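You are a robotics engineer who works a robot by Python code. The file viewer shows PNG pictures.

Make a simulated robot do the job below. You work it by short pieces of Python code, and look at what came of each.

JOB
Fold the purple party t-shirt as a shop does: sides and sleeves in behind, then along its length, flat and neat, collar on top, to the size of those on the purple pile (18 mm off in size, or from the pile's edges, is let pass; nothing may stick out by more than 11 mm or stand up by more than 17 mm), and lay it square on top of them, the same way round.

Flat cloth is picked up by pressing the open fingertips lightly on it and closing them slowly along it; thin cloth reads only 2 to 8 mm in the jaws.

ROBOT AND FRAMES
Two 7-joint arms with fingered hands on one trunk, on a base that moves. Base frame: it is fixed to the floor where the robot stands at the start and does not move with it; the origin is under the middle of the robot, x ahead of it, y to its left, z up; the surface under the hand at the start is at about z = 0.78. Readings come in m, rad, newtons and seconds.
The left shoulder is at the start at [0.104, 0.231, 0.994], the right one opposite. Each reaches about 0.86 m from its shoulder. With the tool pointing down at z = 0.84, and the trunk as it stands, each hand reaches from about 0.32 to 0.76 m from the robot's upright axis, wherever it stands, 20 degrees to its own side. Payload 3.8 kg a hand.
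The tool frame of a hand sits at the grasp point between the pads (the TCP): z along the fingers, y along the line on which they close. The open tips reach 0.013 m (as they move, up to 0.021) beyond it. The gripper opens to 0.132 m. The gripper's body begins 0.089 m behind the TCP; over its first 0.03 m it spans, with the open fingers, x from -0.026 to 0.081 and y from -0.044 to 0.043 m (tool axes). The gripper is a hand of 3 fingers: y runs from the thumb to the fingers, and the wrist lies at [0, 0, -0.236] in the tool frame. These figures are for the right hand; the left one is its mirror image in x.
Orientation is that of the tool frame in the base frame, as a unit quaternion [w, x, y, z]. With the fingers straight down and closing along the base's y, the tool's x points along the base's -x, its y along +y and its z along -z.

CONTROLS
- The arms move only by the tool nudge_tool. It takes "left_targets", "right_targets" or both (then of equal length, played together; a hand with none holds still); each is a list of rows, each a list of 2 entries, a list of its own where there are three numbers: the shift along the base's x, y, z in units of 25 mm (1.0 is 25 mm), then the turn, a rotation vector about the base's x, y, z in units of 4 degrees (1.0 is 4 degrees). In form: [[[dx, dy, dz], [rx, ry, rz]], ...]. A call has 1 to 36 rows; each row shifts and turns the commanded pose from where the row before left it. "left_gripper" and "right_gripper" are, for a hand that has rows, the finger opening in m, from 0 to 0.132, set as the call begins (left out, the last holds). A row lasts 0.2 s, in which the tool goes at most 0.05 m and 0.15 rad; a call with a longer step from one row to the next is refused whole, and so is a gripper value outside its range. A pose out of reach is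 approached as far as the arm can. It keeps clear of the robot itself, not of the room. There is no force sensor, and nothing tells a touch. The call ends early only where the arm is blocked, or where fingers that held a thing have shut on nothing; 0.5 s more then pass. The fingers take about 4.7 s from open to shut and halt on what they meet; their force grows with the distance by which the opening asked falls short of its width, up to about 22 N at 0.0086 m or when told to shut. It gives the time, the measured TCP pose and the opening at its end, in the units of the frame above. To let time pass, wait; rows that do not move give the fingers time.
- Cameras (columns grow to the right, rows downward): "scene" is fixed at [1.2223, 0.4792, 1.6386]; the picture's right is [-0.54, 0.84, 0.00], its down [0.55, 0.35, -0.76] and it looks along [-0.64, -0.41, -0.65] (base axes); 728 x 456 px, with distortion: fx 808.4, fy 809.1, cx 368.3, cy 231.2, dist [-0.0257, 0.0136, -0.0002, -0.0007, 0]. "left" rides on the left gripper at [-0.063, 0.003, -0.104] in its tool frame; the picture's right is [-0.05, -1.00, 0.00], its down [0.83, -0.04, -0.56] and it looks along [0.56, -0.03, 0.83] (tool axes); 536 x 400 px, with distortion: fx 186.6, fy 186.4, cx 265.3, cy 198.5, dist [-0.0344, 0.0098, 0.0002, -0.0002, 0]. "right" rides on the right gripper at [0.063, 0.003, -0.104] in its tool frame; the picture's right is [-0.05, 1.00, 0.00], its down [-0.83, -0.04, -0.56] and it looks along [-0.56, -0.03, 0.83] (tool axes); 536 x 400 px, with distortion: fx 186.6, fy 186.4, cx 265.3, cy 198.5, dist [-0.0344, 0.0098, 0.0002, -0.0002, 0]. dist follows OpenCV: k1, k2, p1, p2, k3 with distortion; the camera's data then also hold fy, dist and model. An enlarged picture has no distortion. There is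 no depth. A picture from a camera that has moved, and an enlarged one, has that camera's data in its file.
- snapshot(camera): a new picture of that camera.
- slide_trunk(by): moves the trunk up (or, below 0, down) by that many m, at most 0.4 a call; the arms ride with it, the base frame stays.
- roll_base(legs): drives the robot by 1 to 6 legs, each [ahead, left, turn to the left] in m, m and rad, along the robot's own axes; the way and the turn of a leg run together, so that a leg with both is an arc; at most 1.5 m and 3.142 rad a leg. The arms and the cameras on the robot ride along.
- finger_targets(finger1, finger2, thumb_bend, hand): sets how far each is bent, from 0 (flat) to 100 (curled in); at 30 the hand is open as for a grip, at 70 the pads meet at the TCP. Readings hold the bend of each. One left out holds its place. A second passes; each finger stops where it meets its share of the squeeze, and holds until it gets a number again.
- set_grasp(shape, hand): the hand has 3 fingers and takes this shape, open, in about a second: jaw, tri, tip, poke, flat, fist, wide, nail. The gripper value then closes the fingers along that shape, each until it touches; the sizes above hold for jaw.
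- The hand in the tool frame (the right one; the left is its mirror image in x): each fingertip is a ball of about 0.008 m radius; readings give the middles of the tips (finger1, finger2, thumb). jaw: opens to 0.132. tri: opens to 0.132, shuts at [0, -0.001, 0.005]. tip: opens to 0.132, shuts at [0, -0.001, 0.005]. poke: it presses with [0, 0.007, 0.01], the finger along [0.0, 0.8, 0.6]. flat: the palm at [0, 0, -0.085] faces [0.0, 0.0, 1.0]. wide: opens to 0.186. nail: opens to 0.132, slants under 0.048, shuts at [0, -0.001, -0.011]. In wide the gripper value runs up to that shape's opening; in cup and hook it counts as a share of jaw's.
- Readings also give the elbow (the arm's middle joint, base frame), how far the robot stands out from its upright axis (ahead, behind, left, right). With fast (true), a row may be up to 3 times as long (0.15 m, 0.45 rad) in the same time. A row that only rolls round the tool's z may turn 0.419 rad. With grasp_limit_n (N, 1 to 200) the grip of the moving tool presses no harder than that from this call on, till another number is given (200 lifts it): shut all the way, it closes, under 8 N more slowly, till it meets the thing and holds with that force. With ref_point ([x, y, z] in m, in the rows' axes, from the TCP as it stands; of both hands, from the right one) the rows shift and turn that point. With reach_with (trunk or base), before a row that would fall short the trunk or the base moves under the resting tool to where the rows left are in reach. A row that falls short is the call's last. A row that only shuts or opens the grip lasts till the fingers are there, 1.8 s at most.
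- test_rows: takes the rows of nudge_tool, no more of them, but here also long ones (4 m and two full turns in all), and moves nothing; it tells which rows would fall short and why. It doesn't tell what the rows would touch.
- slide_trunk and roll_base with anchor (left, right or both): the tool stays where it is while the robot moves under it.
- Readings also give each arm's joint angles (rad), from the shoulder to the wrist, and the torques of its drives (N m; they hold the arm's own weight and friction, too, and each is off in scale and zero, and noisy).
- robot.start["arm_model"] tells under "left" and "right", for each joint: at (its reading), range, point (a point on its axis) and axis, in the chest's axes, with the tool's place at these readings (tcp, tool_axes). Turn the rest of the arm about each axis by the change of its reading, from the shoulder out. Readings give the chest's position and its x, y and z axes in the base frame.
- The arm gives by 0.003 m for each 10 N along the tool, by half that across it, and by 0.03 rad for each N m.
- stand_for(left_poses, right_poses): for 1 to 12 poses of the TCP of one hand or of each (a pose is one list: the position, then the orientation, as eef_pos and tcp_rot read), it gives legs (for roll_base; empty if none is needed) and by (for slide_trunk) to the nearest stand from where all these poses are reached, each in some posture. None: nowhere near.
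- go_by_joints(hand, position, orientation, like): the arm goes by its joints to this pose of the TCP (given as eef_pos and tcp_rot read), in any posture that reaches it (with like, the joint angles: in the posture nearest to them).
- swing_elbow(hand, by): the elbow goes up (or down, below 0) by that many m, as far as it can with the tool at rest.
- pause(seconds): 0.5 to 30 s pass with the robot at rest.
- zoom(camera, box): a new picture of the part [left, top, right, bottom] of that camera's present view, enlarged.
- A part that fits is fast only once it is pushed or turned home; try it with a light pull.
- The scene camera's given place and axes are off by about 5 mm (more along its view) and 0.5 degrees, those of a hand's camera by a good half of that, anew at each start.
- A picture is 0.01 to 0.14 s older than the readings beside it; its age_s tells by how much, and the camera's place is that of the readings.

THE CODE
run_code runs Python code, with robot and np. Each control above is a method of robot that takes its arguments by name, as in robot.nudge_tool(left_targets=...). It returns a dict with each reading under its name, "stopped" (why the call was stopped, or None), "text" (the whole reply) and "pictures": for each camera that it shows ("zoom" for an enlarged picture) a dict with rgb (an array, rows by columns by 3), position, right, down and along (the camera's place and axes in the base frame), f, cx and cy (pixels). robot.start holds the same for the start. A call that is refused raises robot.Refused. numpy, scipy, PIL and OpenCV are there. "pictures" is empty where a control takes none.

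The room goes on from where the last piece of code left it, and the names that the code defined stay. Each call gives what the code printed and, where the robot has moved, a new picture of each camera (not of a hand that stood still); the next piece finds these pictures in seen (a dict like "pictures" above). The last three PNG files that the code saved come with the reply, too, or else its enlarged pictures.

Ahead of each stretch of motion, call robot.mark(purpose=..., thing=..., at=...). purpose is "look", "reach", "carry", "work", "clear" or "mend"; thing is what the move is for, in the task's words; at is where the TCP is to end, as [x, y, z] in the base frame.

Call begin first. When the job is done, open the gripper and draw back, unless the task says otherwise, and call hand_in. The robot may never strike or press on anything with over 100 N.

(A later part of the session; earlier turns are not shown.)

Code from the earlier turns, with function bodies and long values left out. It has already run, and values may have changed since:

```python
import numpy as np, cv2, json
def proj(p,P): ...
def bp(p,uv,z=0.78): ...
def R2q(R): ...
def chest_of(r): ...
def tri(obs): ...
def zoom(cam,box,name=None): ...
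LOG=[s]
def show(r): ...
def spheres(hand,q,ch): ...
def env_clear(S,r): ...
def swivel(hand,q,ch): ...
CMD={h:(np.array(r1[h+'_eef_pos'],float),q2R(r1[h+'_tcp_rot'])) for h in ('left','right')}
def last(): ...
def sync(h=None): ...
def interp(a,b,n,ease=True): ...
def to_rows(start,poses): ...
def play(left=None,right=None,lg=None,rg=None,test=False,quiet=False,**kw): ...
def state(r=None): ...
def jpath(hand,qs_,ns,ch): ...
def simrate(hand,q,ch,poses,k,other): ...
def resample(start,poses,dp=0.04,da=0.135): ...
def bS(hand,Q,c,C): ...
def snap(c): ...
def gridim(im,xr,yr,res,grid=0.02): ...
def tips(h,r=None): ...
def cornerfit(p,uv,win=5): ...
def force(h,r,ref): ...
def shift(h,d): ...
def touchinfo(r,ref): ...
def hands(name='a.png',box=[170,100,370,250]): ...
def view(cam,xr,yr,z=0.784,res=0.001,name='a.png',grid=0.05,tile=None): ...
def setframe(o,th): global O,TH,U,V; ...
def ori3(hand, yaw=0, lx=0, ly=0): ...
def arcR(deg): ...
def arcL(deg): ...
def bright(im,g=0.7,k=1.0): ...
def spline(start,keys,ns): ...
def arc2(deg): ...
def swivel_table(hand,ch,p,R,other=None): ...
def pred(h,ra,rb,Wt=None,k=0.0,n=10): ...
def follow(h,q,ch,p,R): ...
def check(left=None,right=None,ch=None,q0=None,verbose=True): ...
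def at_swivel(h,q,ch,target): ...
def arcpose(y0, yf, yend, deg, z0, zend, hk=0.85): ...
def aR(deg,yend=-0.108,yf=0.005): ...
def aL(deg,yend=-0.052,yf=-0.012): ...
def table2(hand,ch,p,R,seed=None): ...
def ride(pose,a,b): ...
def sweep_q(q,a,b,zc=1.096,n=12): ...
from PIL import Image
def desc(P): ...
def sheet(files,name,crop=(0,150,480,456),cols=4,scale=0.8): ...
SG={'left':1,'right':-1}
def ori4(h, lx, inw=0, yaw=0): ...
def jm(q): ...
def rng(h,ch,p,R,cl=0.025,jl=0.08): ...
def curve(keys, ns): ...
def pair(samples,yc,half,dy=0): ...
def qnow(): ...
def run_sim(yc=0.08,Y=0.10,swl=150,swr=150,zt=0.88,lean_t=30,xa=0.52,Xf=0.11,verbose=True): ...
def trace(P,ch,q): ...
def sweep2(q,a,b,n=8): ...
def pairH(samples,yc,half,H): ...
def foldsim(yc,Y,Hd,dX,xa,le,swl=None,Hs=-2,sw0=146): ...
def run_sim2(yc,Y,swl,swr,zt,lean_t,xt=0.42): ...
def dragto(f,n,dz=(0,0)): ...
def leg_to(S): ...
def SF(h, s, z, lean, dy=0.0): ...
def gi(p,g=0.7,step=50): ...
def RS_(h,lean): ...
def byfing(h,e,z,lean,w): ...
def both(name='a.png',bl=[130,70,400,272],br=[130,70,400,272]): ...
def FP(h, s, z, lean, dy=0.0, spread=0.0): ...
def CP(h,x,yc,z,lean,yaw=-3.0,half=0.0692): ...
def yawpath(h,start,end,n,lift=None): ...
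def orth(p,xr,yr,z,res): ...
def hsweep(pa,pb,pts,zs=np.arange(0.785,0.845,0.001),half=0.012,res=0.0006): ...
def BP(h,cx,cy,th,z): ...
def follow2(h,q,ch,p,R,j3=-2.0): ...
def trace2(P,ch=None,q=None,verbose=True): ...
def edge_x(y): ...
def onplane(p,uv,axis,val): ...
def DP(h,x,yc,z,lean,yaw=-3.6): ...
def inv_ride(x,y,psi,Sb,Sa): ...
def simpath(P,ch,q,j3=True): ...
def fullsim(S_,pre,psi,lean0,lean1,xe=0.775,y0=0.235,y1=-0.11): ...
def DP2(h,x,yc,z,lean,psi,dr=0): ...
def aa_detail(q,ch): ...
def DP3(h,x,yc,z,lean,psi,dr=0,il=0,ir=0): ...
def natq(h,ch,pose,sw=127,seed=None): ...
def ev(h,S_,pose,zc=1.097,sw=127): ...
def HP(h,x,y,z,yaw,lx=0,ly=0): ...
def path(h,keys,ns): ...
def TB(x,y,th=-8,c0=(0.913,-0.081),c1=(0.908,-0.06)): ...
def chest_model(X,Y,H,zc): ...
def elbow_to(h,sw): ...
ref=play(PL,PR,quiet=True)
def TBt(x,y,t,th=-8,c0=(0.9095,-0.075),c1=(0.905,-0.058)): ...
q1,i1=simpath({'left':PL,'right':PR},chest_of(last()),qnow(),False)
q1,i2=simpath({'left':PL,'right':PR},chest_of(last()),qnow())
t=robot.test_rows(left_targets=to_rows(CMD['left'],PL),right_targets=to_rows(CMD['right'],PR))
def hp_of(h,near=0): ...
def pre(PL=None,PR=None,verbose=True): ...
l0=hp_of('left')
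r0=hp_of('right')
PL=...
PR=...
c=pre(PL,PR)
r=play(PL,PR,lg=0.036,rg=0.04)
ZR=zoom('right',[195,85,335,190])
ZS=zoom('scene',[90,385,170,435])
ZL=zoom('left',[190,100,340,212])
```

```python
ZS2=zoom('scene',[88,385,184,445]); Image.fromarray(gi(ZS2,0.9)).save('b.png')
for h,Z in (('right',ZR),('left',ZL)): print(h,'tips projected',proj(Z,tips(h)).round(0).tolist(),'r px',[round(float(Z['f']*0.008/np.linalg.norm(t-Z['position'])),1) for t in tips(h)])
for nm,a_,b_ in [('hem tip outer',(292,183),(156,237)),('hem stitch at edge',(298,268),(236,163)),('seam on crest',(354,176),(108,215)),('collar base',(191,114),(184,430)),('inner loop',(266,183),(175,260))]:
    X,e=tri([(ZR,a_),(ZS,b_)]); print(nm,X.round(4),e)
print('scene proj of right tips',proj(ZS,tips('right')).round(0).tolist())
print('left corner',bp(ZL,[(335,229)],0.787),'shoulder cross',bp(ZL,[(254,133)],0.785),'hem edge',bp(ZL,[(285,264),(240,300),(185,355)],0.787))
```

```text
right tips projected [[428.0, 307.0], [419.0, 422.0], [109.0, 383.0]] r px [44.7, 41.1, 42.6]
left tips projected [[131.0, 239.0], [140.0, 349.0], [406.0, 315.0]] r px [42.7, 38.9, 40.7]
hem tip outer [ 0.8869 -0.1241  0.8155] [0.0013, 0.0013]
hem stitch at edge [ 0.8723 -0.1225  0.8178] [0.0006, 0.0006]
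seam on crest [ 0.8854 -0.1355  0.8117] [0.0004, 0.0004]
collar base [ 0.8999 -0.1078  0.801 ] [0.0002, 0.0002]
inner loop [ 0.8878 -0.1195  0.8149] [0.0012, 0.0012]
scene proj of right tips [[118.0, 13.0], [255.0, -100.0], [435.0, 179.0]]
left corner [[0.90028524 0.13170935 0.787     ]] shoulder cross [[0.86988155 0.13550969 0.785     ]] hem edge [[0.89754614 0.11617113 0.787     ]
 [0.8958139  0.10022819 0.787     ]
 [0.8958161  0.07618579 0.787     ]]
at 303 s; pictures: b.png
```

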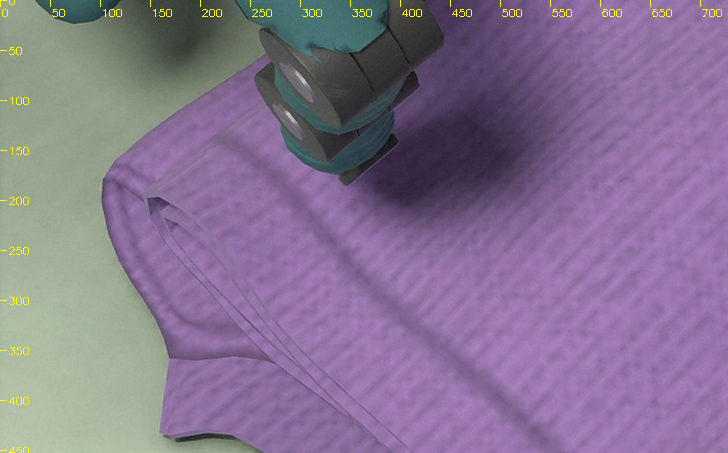

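```python
def pose_by_tip(h,i,P,yaw,lx,ly,r=None):
    R=ori3(h,yaw,lx,ly); t=np.array((r or last())[h+'_fingertips'])[i]; return (np.array(P)-R.apply(t),R)
GR=pose_by_tip('right',0,(0.877,-0.1325,0.8015),-9,-6,-5.5)
GL=pose_by_tip('left',2,(0.9075,0.1385,0.7905),129,-2.7,-2.2)
for h,G in (('right',GR),('left',GL)): print(h,G[0].round(4),(G[0]+G[1].apply(np.array(last()[h+'_fingertips']))).round(4).tolist())
def down(h,G,n=5):
    mid=(G[0]+[0,0,0.014],G[1]); return interp(CMD[h],mid,n-2)+interp(mid,G,3)
PL=down('left',GL); PR=down('right',GR)
c=pre(PL,PR); assert c['ok'] and c['clr']>0.012
ref=last(); r=play(PL,PR,quiet=True); touchinfo(r,ref); print(tips('right').round(4),tips('left').round(4))
ZR=zoom('right',[195,105,335,210]); ZS=zoom('scene',[85,360,205,435]); ZL=zoom('left',[200,115,340,220])
Image.fromarray(np.hstack([gi(ZR,0.65),gi(ZL,0.7)])).save('a.png'); Image.fromarray(gi(ZS,0.9)).save('b.png')
```

```text
right [ 0.8697 -0.1027  0.8047] [[0.877, -0.1325, 0.8015], [0.8539, -0.1288, 0.8042], [0.8742, -0.0744, 0.7974]]
left [0.8871 0.122  0.7956] [[0.8591, 0.1157, 0.7924], [0.8745, 0.0968, 0.7921], [0.9075, 0.1385, 0.7905]]
step [0.01  0.039] every row is in reach 
  {'L': (0.026, 'lidhandle6@5'), 'R': (0.053, 'door0@0'), 'body': 0.081, 'aa': 0.125, 'em': {'left': 0, 'right': 0}, 'j7': 0.84} [139, 102] 
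  {'L': (-0.001, 'lidhandle6@5'), 'R': (0.053, 'door0@0'), 'body': 0.081, 'aa': 0.125, 'em': {'left': 0, 'right': 0}, 'j7': 0.84} [127, 102] 
  [ 1.75  0.61 -2.18  1.08 -0.87  0.9   1.29] [ 1.56  0.19 -1.55  0.56 -1.47  1.41 -0.84]
Traceback (most recent call last):
  File "code216", line 9, in <module>
    c=pre(PL,PR); assert c['ok'] and c['clr']>0.012
                         ^^^^^^^^^^^^^^^^^^^^^^^^^^
AssertionError
at 303 s; pictures: scene
```

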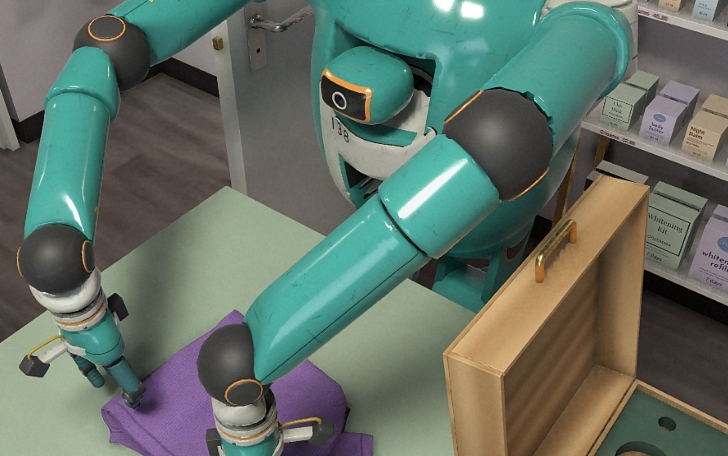

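```python
ref=last(); r=play(PL,PR,quiet=True); touchinfo(r,ref); state(); print(tips('right').round(4),tips('left').round(4))
ZR=zoom('right',[195,105,335,210]); ZS=zoom('scene',[85,360,205,435]); ZL=zoom('left',[200,115,340,220])
Image.fromarray(np.hstack([gi(ZR,0.65),gi(ZL,0.7)])).save('a.png'); Image.fromarray(gi(ZS,0.9)).save('b.png')
```

```text
left z 0.7968 err [ 1.1 -0.4  1.2] F [-0.6  0.8  1.6] tips z [4.8 5.1 3.5] open 0.0355
   right z 0.8047 err [-0.6 -0.1 -0. ] F [0.1 0.6 3.1] tips z [5.3 4.7 4.1] open 0.0405
left sw 139 (0.025, 'lidhandle6') body 0.146 err mm [ 1.1 -0.4  1.2] deg [-0.   0.1  0. ]
right sw 102 (0.053, 'door0') body 0.083 err mm [-0.6 -0.1 -0. ] deg [ 0.3 -0.2  0. ]
arm-arm 0.125
[[ 0.8764 -0.1326  0.8013]
 [ 0.8533 -0.1288  0.8039]
 [ 0.8736 -0.0744  0.7975]] [[0.8602 0.1153 0.7936]
 [0.8756 0.0964 0.7933]
 [0.9086 0.1381 0.7916]]
at 305 s; pictures: scene, right, left, a.png, b.png
```

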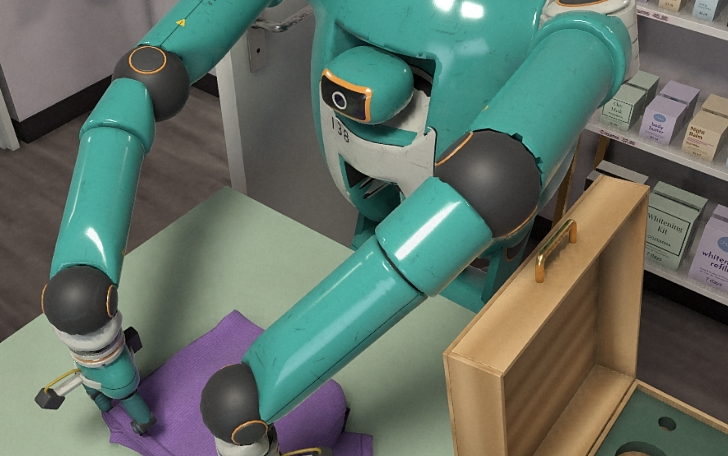

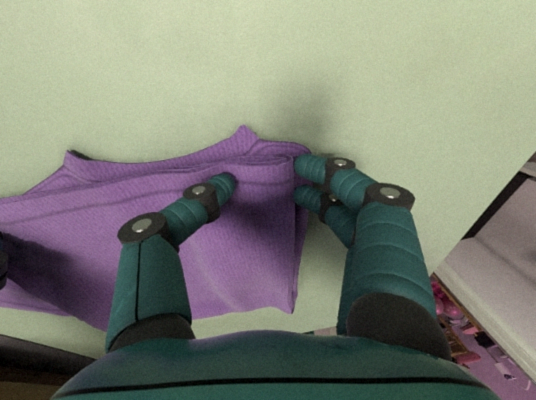

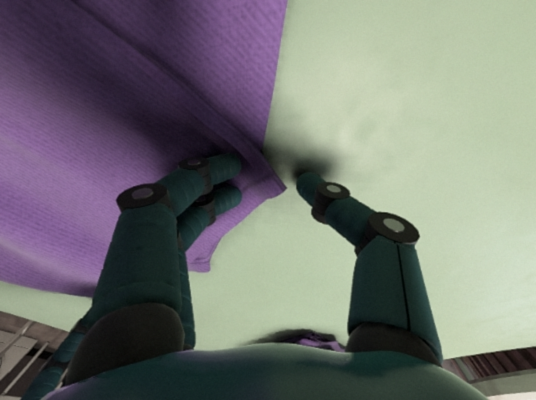

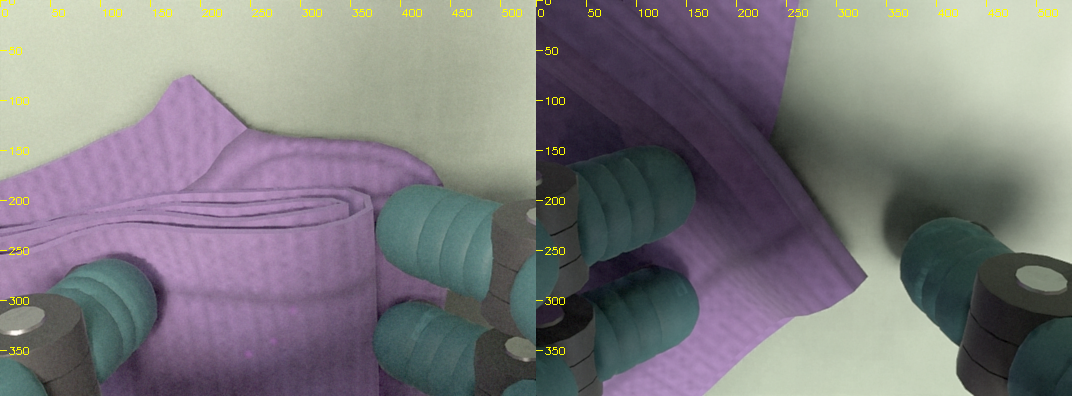

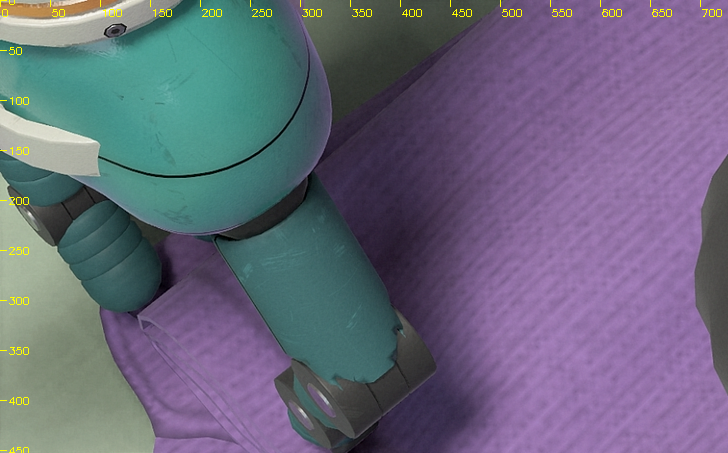

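```python
print(ZR['position'])
for z in (0.782,0.785,0.788): print(z,'collar tip',bp(ZR,[(186,75)],z).round(4),'base',bp(ZR,[(246,127)],z).round(4))
for z in (0.793,0.797,0.801): print(z,'hem tip',bp(ZR,[(371,198)],z).round(4))
# scene offset from the finger seen in it
fs=proj(ZS,tips('right')[0][None])[0]; print('finger1 proj',fs)
ZS3=zoom('scene',[92,392,132,417]); Image.fromarray(gi(ZS3,0.8)).save('b.png'); print(proj(ZS3,tips('right')[:2]),ZS3['f']*0.008/np.linalg.norm(tips('right')[0]-ZS3['position']))
```

```text
[ 0.9405 -0.106   0.9038]
0.782 collar tip [[ 0.9055 -0.098   0.782 ]] base [[ 0.8944 -0.1058  0.782 ]]
0.785 collar tip [[ 0.9064 -0.0982  0.785 ]] base [[ 0.8956 -0.1058  0.785 ]]
0.788 collar tip [[ 0.9073 -0.0984  0.788 ]] base [[ 0.8967 -0.1059  0.788 ]]
0.793 hem tip [[ 0.8808 -0.1246  0.793 ]]
0.797 hem tip [[ 0.883  -0.1239  0.797 ]]
0.801 hem tip [[ 0.8851 -0.1232  0.801 ]]
finger1 proj [154.23278735 302.65235625]
[[335.58460895 313.85693657]
 [570.28332365 120.69349285]] 91.73068171324844
at 306 s; pictures: b.png
```

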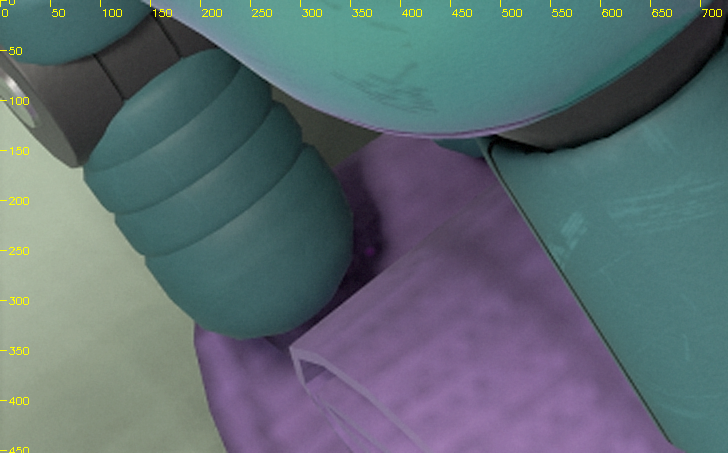

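```python
off=np.array([335.6-255,313.9-243])
print('hem tip',tri([(ZR,(371,198)),(ZS3,np.array([291,347])+off)]))
print('finger check',tri([(ZR,(421,229)),(ZS3,np.array([255,243])+off)]),proj(ZR,tips('right')).round(0))
print('collar base',tri([(ZR,(246,127)),(ZS,np.array([154,437])+off/2)]))
```

```text
hem tip (array([ 0.88211841, -0.12406335,  0.79818224]), [0.0013, 0.0013])
finger check (array([ 0.87773574, -0.13081172,  0.80313149]), [0.0006, 0.0006]) [[431. 232.]
 [422. 348.]
 [111. 309.]]
collar base (array([ 0.89535531, -0.10584589,  0.78461525]), [0.0001, 0.0001])
at 306 s; pictures: none, as the robot has not moved
```

```python
pl,Rl=CMD['left']; pr,Rr=CMD['right']
dl=Rl.apply([0,1,0])*0.016; dr_=-Rr.apply([0,1,0])*0.016
fl=[0.15,0.32,0.5,0.68,0.85,1,1,1,1]; fr=[0.1,0.27,0.44,0.61,0.78,0.92,1,1,1]; dzr=[1,1,1,1,1,0.8,0.6,0.5,0.5]
PL=[(pl+dl*a,Rl) for a in fl]; PR=[(pr+dr_*a-np.array([0,0,0.0016])*b,Rr) for a,b in zip(fr,dzr)]
r=play(PL,PR,lg=0.0,rg=0.0,grasp_limit_n=12,quiet=True); touchinfo(r,ref); print(r['stopped'],r['left_bend'],r['right_bend'])
ZR=zoom('right',[195,105,335,210]); ZS=zoom('scene',[85,360,205,435]); ZL=zoom('left',[200,115,340,220])
Image.fromarray(np.hstack([gi(ZR,0.65),gi(ZL,0.7)])).save('a.png')
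```

```text
left z 0.7982 err [ 0.5 -1.2  1.6] F [-1.3  0.4  3.3] tips z [5.4 5.8 6.3] open 0.0
   right z 0.8024 err [-0.3 -0.1  0.2] F [-0.4 -0.2  3.9] tips z [6.2 5.  5.6] open 0.0
None [70.0, 70.0, 70.0] [69.0, 69.0, 70.0]
at 308 s; pictures: scene, right, left, a.png
```

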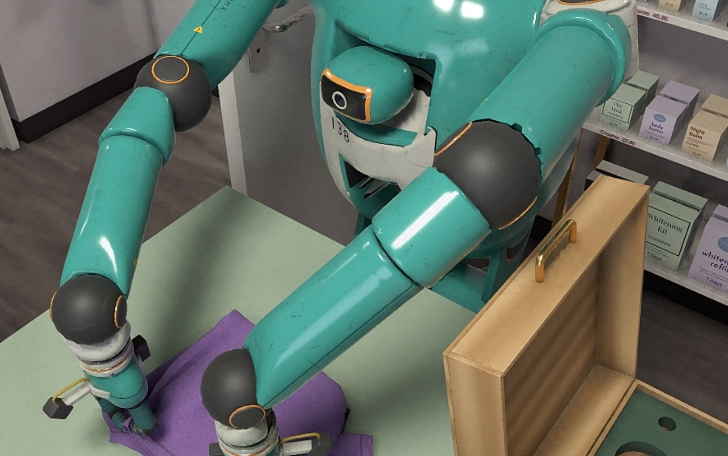

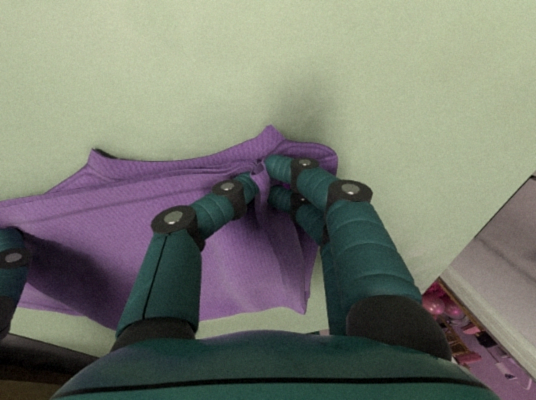

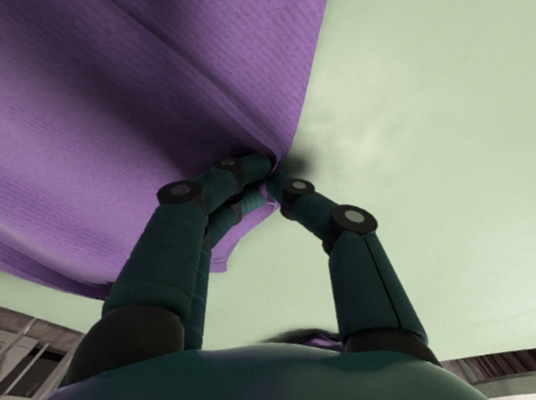

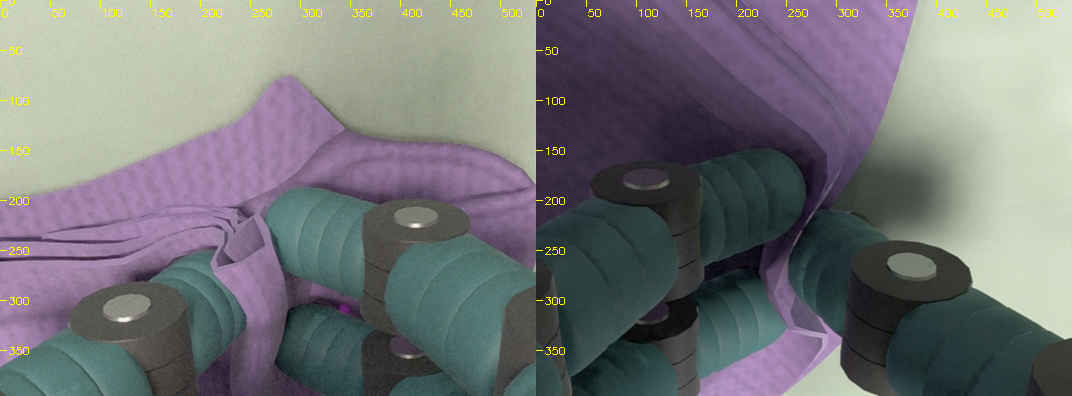

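```python
F_=np.array([0.665,-0.012]); th_=np.radians(-9); U_=np.array([np.cos(th_),np.sin(th_)]); V_=np.array([-np.sin(th_),np.cos(th_)])
def SA(s,a): return tuple(F_+s*U_+a*V_)
l0=hp_of('left',120); r0=hp_of('right')
PL=path('left',[l0,(*SA(0.183,0.155),0.83,124,0,0),(*SA(0.125,0.148),0.915,85,0,0)],[4,8])
PR=path('right',[r0,(*SA(0.208,-0.048),0.835,0,-4,-3),(*SA(0.125,-0.062),0.915,58,0,0)],[4,8])
c=pre(PL,PR)
q=dict(c['q']); ch=chest_of(last()); q['right']=natq('right',ch,PR[-1],142,seed=q['right']+1e-9); print(q['right'].round(2),swivel('right',q['right'],ch))
Sa=tuple(last()['robot x, y, heading']); Sb=(0.07,0.06,np.radians(-4))
def sweep3(q,a,b,zc=1.179,n=12):
    w={'left':(9,''),'right':(9,'')}
    for t in np.linspace(0,1,n):
        x=np.array(a)+(np.array(b)-np.array(a))*t; ch=chest_model(x[0],x[1],x[2],zc)
        for h in w: w[h]=min(w[h],env_clear(*spheres(h,q[h],ch)))
    return w
print(sweep3(q,Sa,Sb))
aL=ride(PL[-1],Sa,Sb); aR=ride(PR[-1],Sa,Sb); print(aL[0],aR[0])
QL=path('left',[(*aL[0],86.7,0,0),(*SA(-0.19,0.15),0.875,55,8,0),(*SA(-0.232,0.15),0.83,39,10,0)],[6,6]); QR=path('right',[(*aR[0],59.7,0,0),(*SA(-0.19,-0.066),0.87,105,12,0),(*SA(-0.243,-0.068),0.80,140,20,0)],[6,6])
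chb=chest_model(*Sb,1.179); q3,i3=simpath({'left':QL,'right':QR},chb,q,False); print(i3,q3,[swivel(h,q3[h],chb) for h in SG]); print(simpath({'left':QL,'right':QR},chb,q,True)[1])
```

```text
step [0.019 0.179] every row is in reach 
  {'L': (0.041, 'lidhandle7@0'), 'R': (0.053, 'door0@0'), 'body': 0.076, 'aa': 0.084, 'em': {'left': 0, 'right': 0}, 'j7': 1.45} [135, 101] 
  {'L': (0.012, 'lidhandle6@0'), 'R': (0.053, 'door0@0'), 'body': 0.076, 'aa': 0.084, 'em': {'left': 0, 'right': 0}, 'j7': 1.45} [123, 101] 
  [ 2.07  0.85 -2.17  1.67 -1.09  0.91  0.92] [ 1.67  0.68 -1.47  1.57 -1.51  1.38 -1.45]
[ 2.15  0.55 -2.17  1.57 -0.93  0.87 -1.65] 141.94311979124598
{'left': (0.033, 'lid17'), 'right': (0.057, 'door0')}
[0.55675366 0.18908332 0.915     ] [ 0.52996932 -0.01920158  0.915     ]
{'L': (0.042, 'lid17@0'), 'R': (0.086, 'table16@11'), 'body': 0.084, 'aa': 0.08, 'em': {'left': 0, 'right': 0}, 'j7': 1.76} {'left': array([ 2.06140589,  0.71355899, -2.33463201,  2.1075214 , -1.9074687 ,  0.63325755,  1.05868948]), 'right': array([ 2.10393692,  0.3494283 , -2.40561435,  2.17684191, -2.41591351,  0.71510856, -1.41171291])} [np.float64(143.00105698653383), np.float64(152.38959482028548)]
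{'L': (0.031, 'lid10@11'), 'R': (0.034, 'door6@5'), 'body': 0.084, 'aa': 0.08, 'em': {'left': 0, 'right': 0}, 'j7': 1.91}
at 308 s; pictures: scene
```

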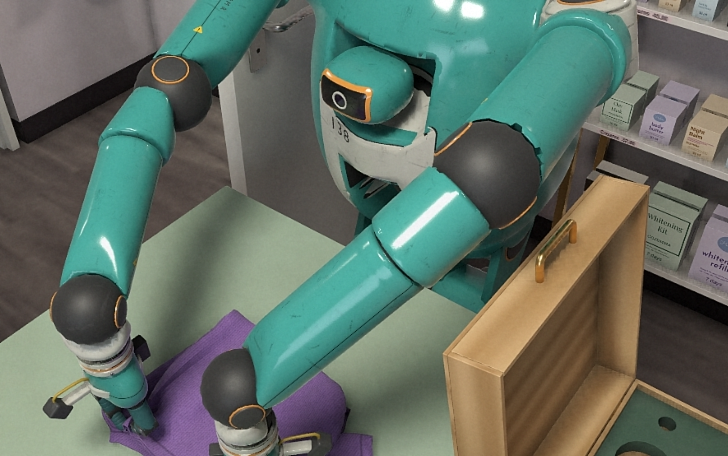

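```python
PL=path('left',[l0,(*SA(0.183,0.155),0.83,124,0,0),(*SA(0.125,0.148),0.915,85,0,0)],[4,11])
PR=path('right',[r0,(*SA(0.208,-0.048),0.835,2,-4,-3),(*SA(0.125,-0.062),0.915,65,0,0)],[4,11])
c=pre(PL,PR); assert c['ok'] and c['clr']>0.01
robot.mark(purpose='mend',thing='hem of the purple party t-shirt',at=[0.414,-0.041,0.80])
r=play(PL,PR); state()
zoom('scene',[70,260,390,456],'a.png')
```

```text
step [0.013 0.135] every row is in reach 
  {'L': (0.041, 'lidhandle7@0'), 'R': (0.053, 'door0@0'), 'body': 0.077, 'aa': 0.08, 'em': {'left': 0, 'right': 0}, 'j7': 1.57} [135, 100] 
  {'L': (0.012, 'lidhandle6@0'), 'R': (0.053, 'door0@0'), 'body': 0.077, 'aa': 0.08, 'em': {'left': 0, 'right': 0}, 'j7': 1.57} [123, 100] 
  [ 2.07  0.85 -2.17  1.67 -1.09  0.91  0.92] [ 1.67  0.68 -1.47  1.57 -1.51  1.38 -1.57]
stopped None t 312.2
left [0.8131, 0.1138, 0.9166] [-0.001, -0.674, 0.739, 0.001] open 0.0 bend [70.0, 70.0, 70.0] elbow [0.66, 0.3059, 1.323]
   q [2.073, 0.848, -2.166, 1.662, -1.077, 0.918, 0.909] tau [14.47, 2.45, 3.68, -4.06, -0.19, 0.29, 0.0]
right [0.779, -0.0924, 0.9152] [0.001, 0.842, 0.539, 0.0] open 0.0 bend [70.0, 71.0, 70.0] elbow [0.6291, -0.3461, 1.2058]
   q [1.667, 0.674, -1.461, 1.578, -1.52, 1.382, -1.571] tau [16.65, 5.35, 5.85, -0.59, 0.07, 0.52, -0.03]
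robot x, y, heading [0.3213, -0.0002, -0.099]; stands out [0.54, 0.28, 0.42, 0.38]; chest position [0.3044, 0.0014, 1.1791]; chest axes [[0.9838, -0.0981, -0.15], [0.0992, 0.9951, 0.0], [0.1492, -0.0149, 0.9887]]; trunk travel left (down, up) [-0.476, 0.006]; 
left sw 135 (0.089, 'lid0') body 0.171 err mm [ 1.5 -0.8  1.6] deg [ 0.   0.2 -0.3]
right sw 100 (0.054, 'door0') body 0.152 err mm [0.2 0.4 0.2] deg [-0.1 -0.1  0.3]
arm-arm 0.078
at 312 s; pictures: scene, right, left, a.png
```

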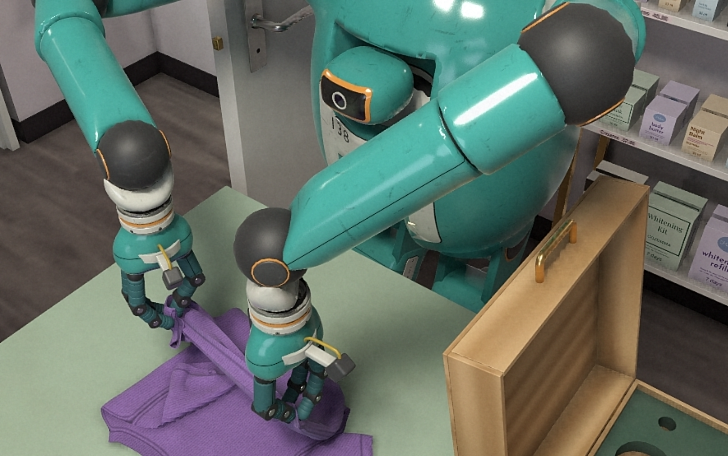

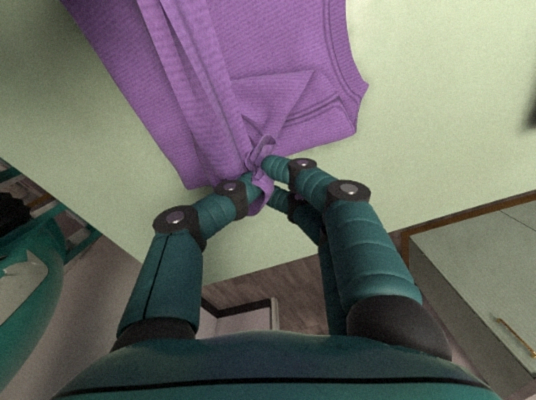

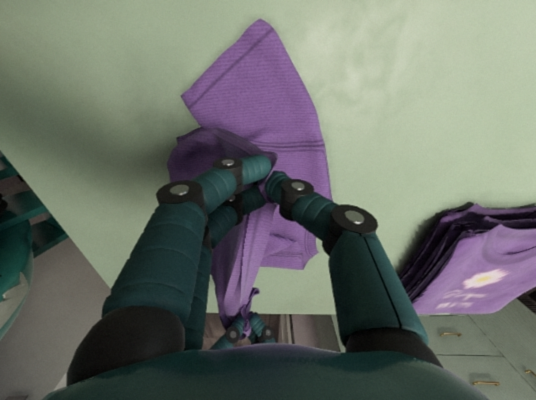

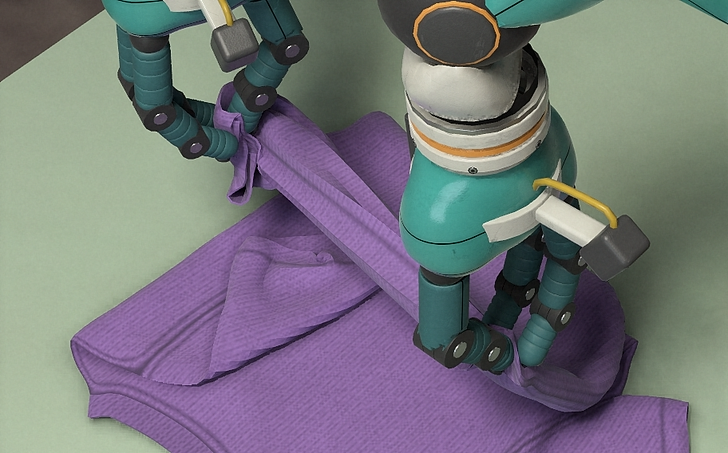

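```python
dz=elbow_to('right',144)
r=robot.swing_elbow(hand='right',by=dz); LOG.append(r); state()
Sa=tuple(last()['robot x, y, heading']); Sb=(0.075,0.06,np.radians(-4)); sw=sweep3(qnow(),Sa,Sb); print(sw)
assert min(sw['left'][0],sw['right'][0])>0.02
r=robot.roll_base(legs=[leg_to(Sb)]); show(r); sync(); state()
zoom('scene',[120,180,480,456],'a.png')
```

```text
right elbow by 0.129 [ 2.17  0.53 -2.2   1.57 -0.9   0.85 -1.79]
left sw 135 (0.089, 'lid0') body 0.171 err mm [ 1.5 -0.9  0.9] deg [ 0.2  0.3 -0.3]
right sw 144 (0.057, 'door0') body 0.13 err mm [ 0.1  0.7 -0.7] deg [0.2 0.1 0.3]
arm-arm 0.079
{'left': (0.033, 'lid17'), 'right': (0.057, 'door0')}
stopped None t 316.9
left [0.5569, 0.1894, 0.917] [0.0, -0.685, 0.728, 0.0] open 0.0 bend [70.0, 70.0, 70.0] elbow [0.401, 0.376, 1.323]
   q [2.072, 0.848, -2.168, 1.663, -1.077, 0.916, 0.909] tau [15.05, 2.7, 3.87, -3.85, -0.29, 0.28, 0.04]
right [0.5288, -0.0179, 0.9158] [-0.001, 0.835, 0.551, 0.001] open 0.0 bend [70.0, 71.0, 70.0] elbow [0.3751, -0.1969, 1.333]
   q [2.166, 0.538, -2.199, 1.566, -0.897, 0.848, -1.796] tau [16.83, 6.24, 3.27, -2.26, -0.13, 0.26, 0.02]
robot x, y, heading [0.0663, 0.0633, -0.079]; stands out [0.53, 0.28, 0.42, 0.31]; chest position [0.0513, 0.0625, 1.1791]; chest axes [[0.9866, -0.0705, -0.1474], [0.0712, 0.9975, -0.0007], [0.147, -0.0098, 0.9891]]; trunk travel left (down, up) [-0.476, 0.006]; 
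left sw 135 (0.034, 'lid17') body 0.171 err mm [0. 0. 0.] deg [0. 0. 0.]
right sw 144 (0.111, 'door0') body 0.13 err mm [0. 0. 0.] deg [0. 0. 0.]
arm-arm 0.079
at 317 s; pictures: scene, right, left, a.png
```

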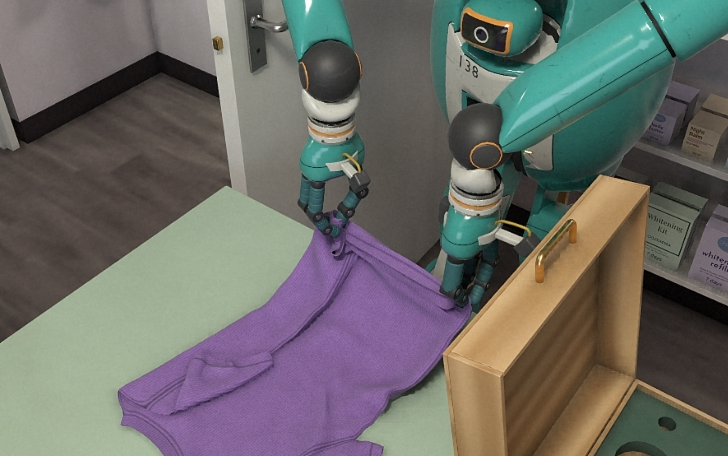

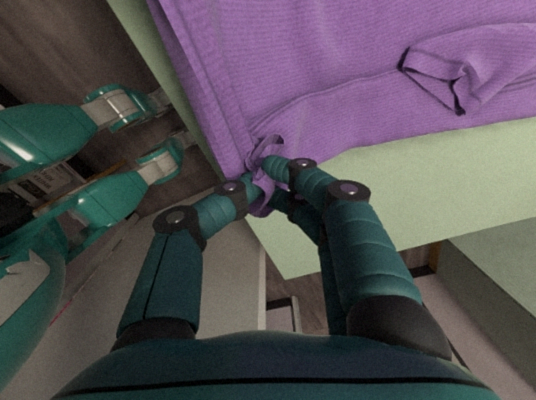

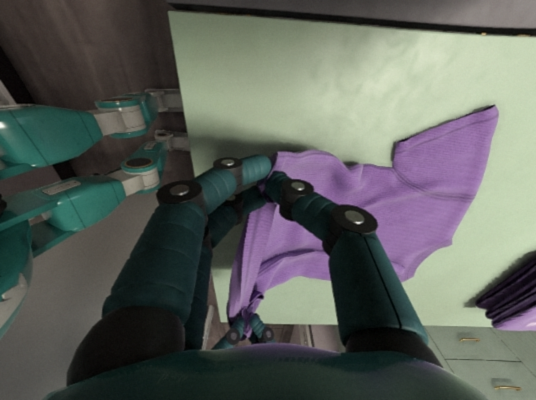

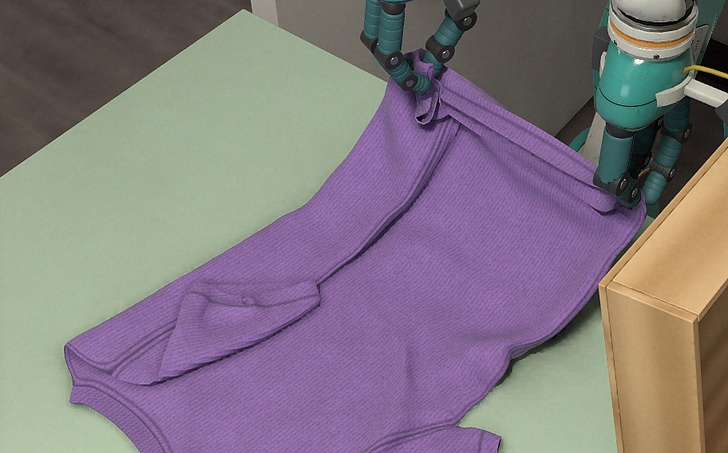

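```python
_=view('scene',(0.42,0.98),(-0.2,0.3),z=0.786,res=0.0006,name='a.png')
_=view('left',(0.55,0.98),(-0.2,0.3),z=0.786,res=0.0006,name='b.png',tile=(140,104))
ZR=zoom('right',[175,60,375,230]); ZS=zoom('scene',[290,190,490,330]); Image.fromarray(np.hstack([cv2.resize(gi(ZR,0.7),(570,456)),cv2.resize(ZS['rgb'],(651,456))])).save('c.png')
```

```text
at 318 s; pictures: a.png, b.png, c.png
```

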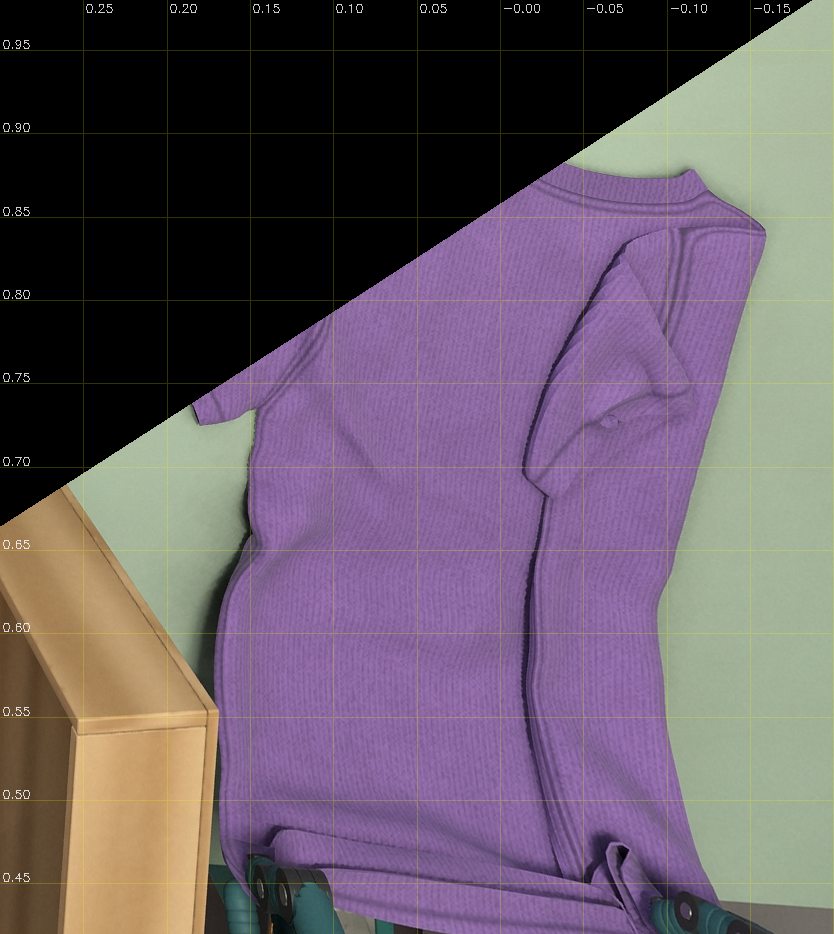

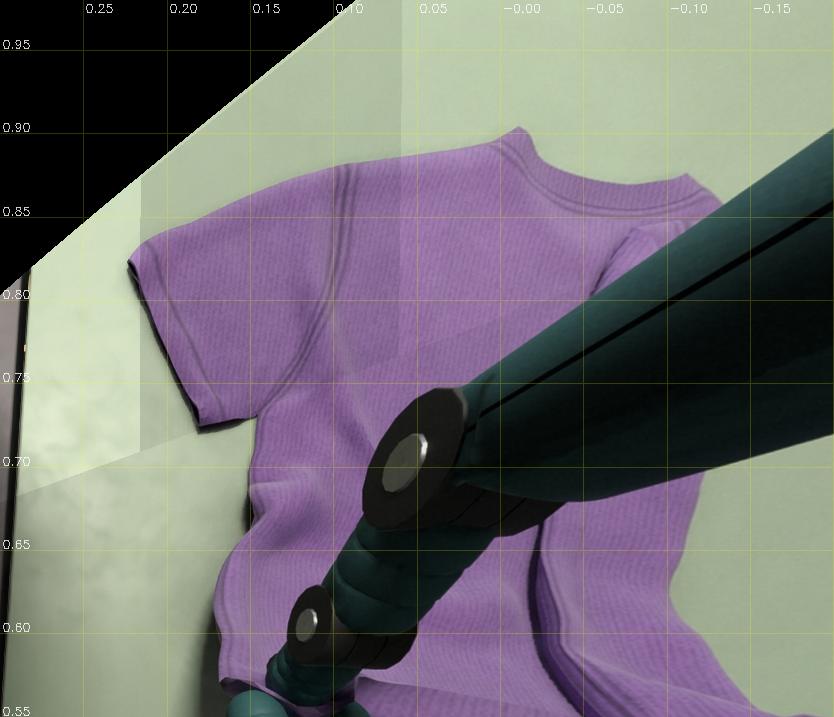

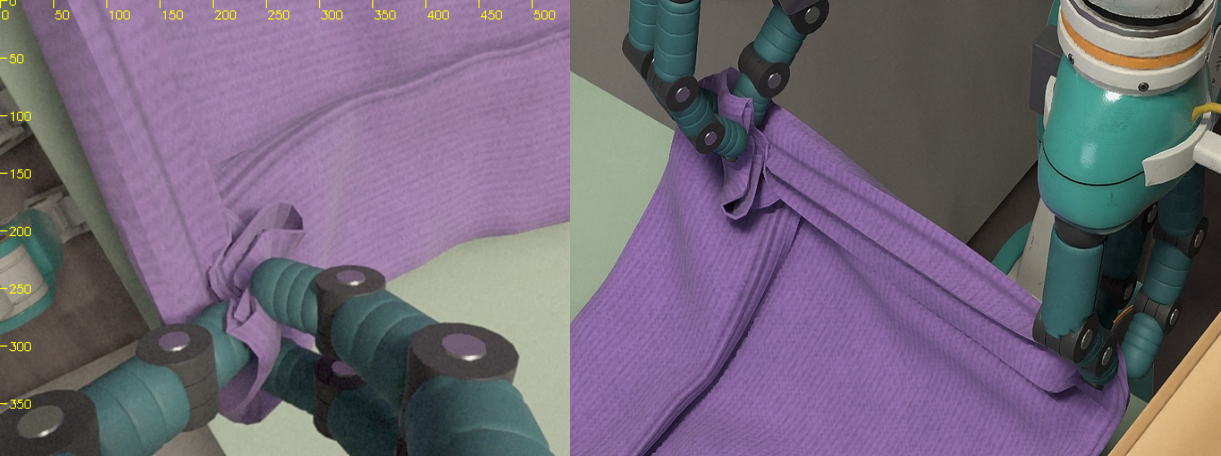

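```python
l0=hp_of('left',80); r0=hp_of('right',60)
PL=path('left',[l0,(0.495,0.196,0.875,62,5,0),(0.453,0.197,0.828,39,8,0)],[8,8]); PR=path('right',[r0,(0.462,-0.022,0.87,118,8,0),(0.402,-0.027,0.80,168,12,0)],[8,8])
c=pre(PL,PR); assert c['ok'] and c['clr']>0.012
r=play(PL,PR); state()
_=view('scene',(0.36,0.92),(-0.2,0.3),z=0.786,res=0.0006,name='a.png')
zoom('scene',[290,220,490,360],'b.png')
```

```text
step [0.012 0.115] every row is in reach 
  {'L': (0.034, 'lid17@0'), 'R': (0.09, 'table16@15'), 'body': 0.098, 'aa': 0.079, 'em': {'left': 0, 'right': 0}, 'j7': 2.09} [143, 155] 
  {'L': (0.025, 'lid11@11'), 'R': (0.06, 'door6@10'), 'body': 0.098, 'aa': 0.079, 'em': {'left': 0, 'right': 0}, 'j7': 2.51} [122, 121] 
  [ 2.05  0.78 -2.36  2.13 -1.88  0.62  0.98] [ 2.16  0.32 -2.41  2.11 -2.17  0.52 -2.09]
stopped None t 321.5
left [0.4538, 0.1935, 0.827] [0.062, -0.333, 0.94, -0.025] open 0.0 bend [70.0, 70.0, 70.0] elbow [0.4082, 0.4011, 1.278]
   q [1.902, 0.887, -2.173, 2.129, -1.892, 0.784, 0.888] tau [12.91, 3.34, 2.27, -1.94, -0.14, 2.02, 0.01]
right [0.4045, -0.0255, 0.7992] [0.105, 0.103, 0.989, 0.013] open 0.0 bend [70.0, 70.0, 70.0] elbow [0.392, -0.1782, 1.285]
   q [2.039, 0.431, -2.288, 2.112, -2.117, 0.67, -2.253] tau [12.95, 5.95, 0.44, 1.46, 0.59, 1.24, -0.01]
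robot x, y, heading [0.0663, 0.0633, -0.079]; stands out [0.43, 0.28, 0.44, 0.3]; chest position [0.0536, 0.0617, 1.1799]; chest axes [[0.9868, -0.0704, -0.1461], [0.0712, 0.9975, 0.0], [0.1457, -0.0104, 0.9893]]; trunk travel left (down, up) [-0.476, 0.006]; 
left sw 131 (0.033, 'lid11') body 0.171 err mm [ 0.8 -3.5 -1. ] deg [-0.3  0.3 -0. ]
right sw 144 (0.088, 'table16') body 0.097 err mm [ 2.5  1.5 -0.8] deg [ 0.2 -0.1  0.1]
arm-arm 0.137
at 322 s; pictures: scene, right, left, a.png, b.png
```

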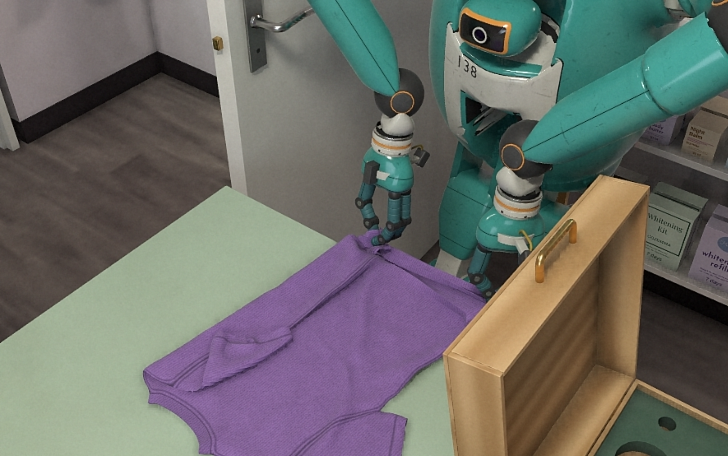

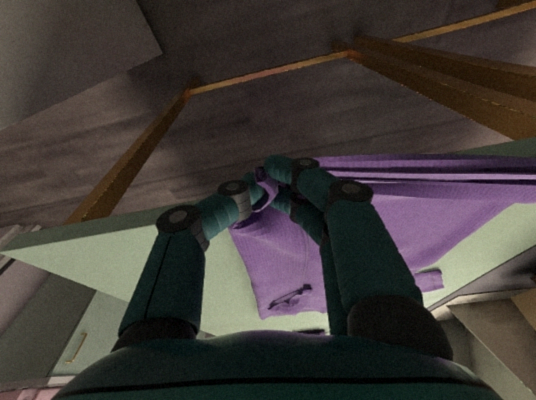

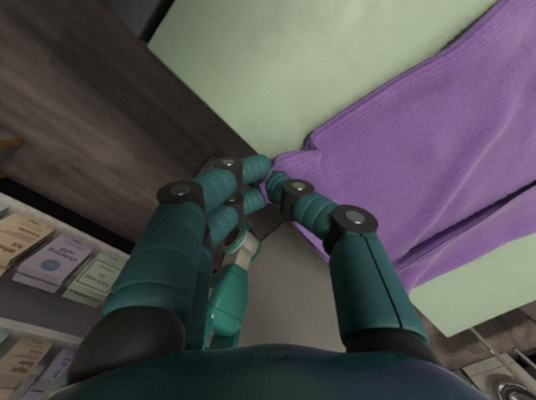

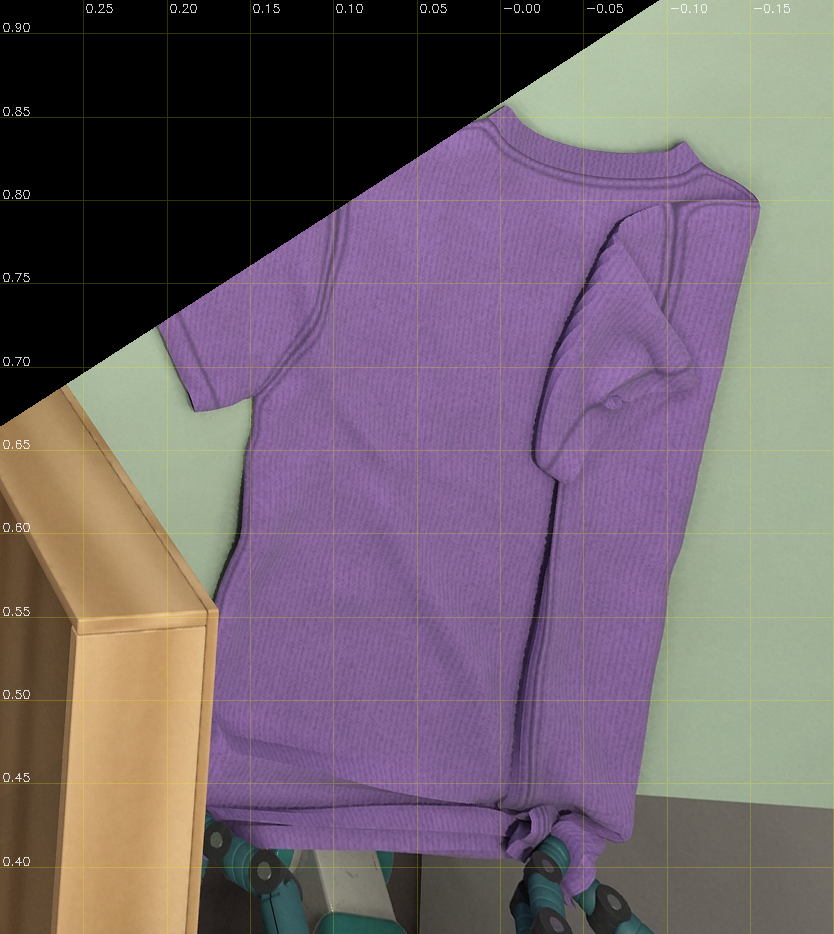

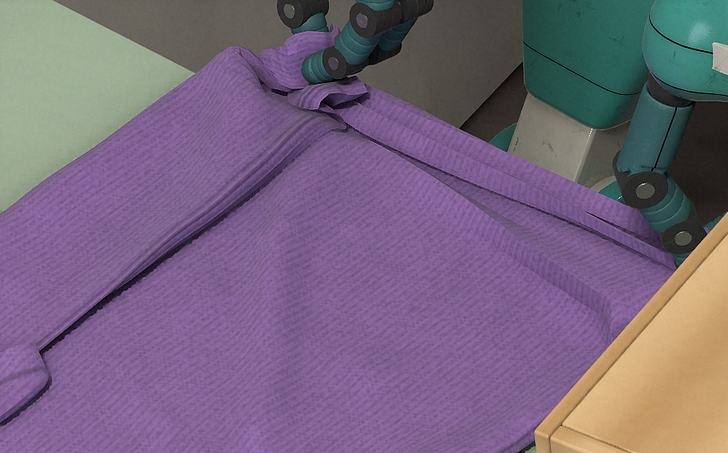

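```python
ZR=zoom('right',[200,120,400,270]); ZL=zoom('left',[200,100,400,250]); ZR2=zoom('right',[376,110,536,230])
Image.fromarray(np.hstack([gi(ZR,0.55),gi(ZL,0.7)])).save('a.png'); Image.fromarray(gi(ZR2,0.55)).save('b.png'); zoom('scene',[335,215,415,265],'c.png')
```

```text
at 322 s; pictures: a.png, b.png, c.png
```

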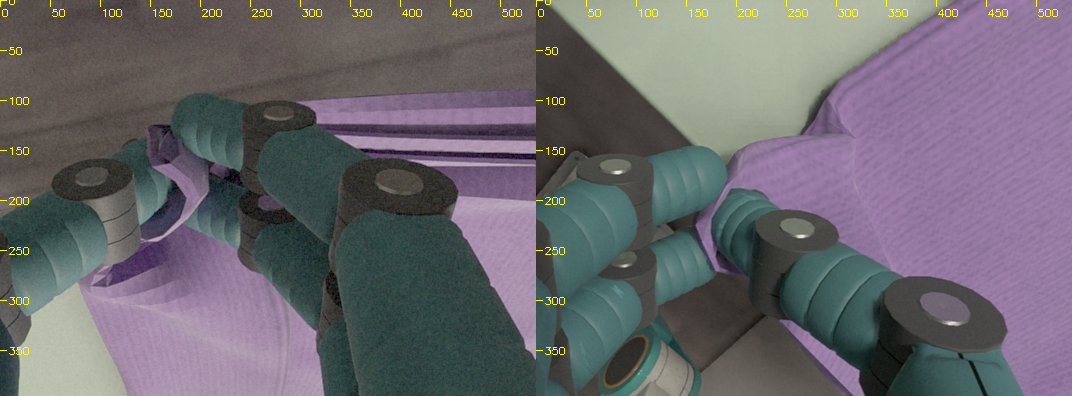

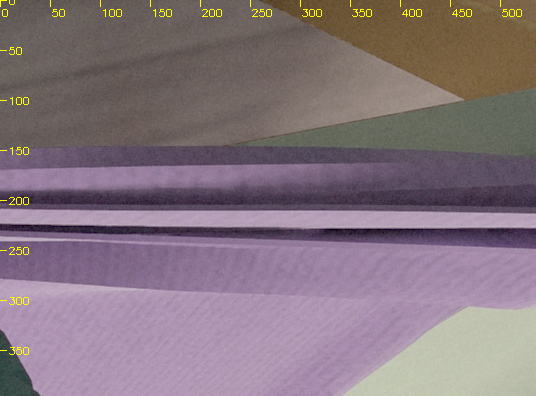

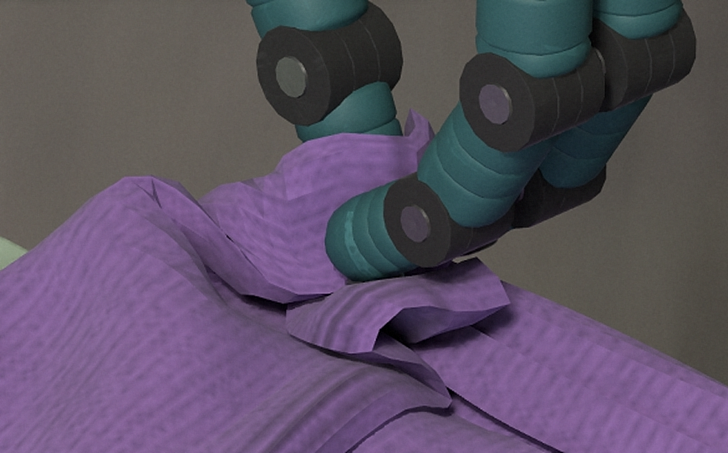

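```python
l0=hp_of('left',40); r0=hp_of('right',160)
PL=path('left',[l0,(0.448,0.172,0.825,39,8,0),(0.425,0.172,0.80,39,10,0)],[3,4]); PR=path('right',[r0,(0.402,-0.025,0.80,168,12,0),(0.392,-0.025,0.785,168,14,0)],[3,4])
c=pre(PL,PR); assert c['ok'] and c['clr']>0.012
r=play(PL,PR); state()
zoom('scene',[290,220,490,360],'b.png')
```

```text
step [0.012 0.013] every row is in reach 
  {'L': (0.038, 'lid10@0'), 'R': (0.082, 'table16@6'), 'body': 0.08, 'aa': 0.11, 'em': {'left': 0, 'right': 0}, 'j7': 2.25} [129, 141] 
  {'L': (0.027, 'lid10@0'), 'R': (0.063, 'door6@4'), 'body': 0.08, 'aa': 0.11, 'em': {'left': 0, 'right': 0}, 'j7': 2.5} [120, 118] 
  [ 1.82  0.78 -2.15  2.18 -2.11  0.86  1.15] [ 1.98  0.41 -2.27  2.14 -2.24  0.76 -2.14]
stopped None t 323.4
left [0.4273, 0.171, 0.7984] [0.082, -0.331, 0.94, -0.028] open 0.0 bend [70.0, 70.0, 70.0] elbow [0.424, 0.3751, 1.2471]
   q [1.827, 0.78, -2.152, 2.173, -2.101, 0.86, 1.141] tau [12.95, 2.85, 4.02, 0.21, -0.16, 0.56, 0.05]
right [0.3942, -0.0254, 0.7833] [0.118, 0.104, 0.987, 0.011] open 0.0 bend [70.0, 70.0, 70.0] elbow [0.3981, -0.177, 1.263]
   q [1.983, 0.408, -2.274, 2.129, -2.218, 0.756, -2.157] tau [14.83, 5.16, 3.58, 1.44, 0.03, 0.41, 0.03]
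robot x, y, heading [0.0663, 0.0633, -0.079]; stands out [0.41, 0.28, 0.41, 0.3]; chest position [0.0546, 0.0612, 1.1791]; chest axes [[0.986, -0.0704, -0.1509], [0.0712, 0.9975, 0.0002], [0.1505, -0.0109, 0.9885]]; trunk travel left (down, up) [-0.476, 0.006]; 
left sw 129 (0.038, 'lid9') body 0.132 err mm [ 2.3 -1.  -1.6] deg [ 0.1  0.1 -0.2]
right sw 141 (0.08, 'table16') body 0.083 err mm [ 2.2 -0.4 -1.7] deg [-0.2  0.4 -0. ]
arm-arm 0.109
at 323 s; pictures: scene, right, left, b.png
```

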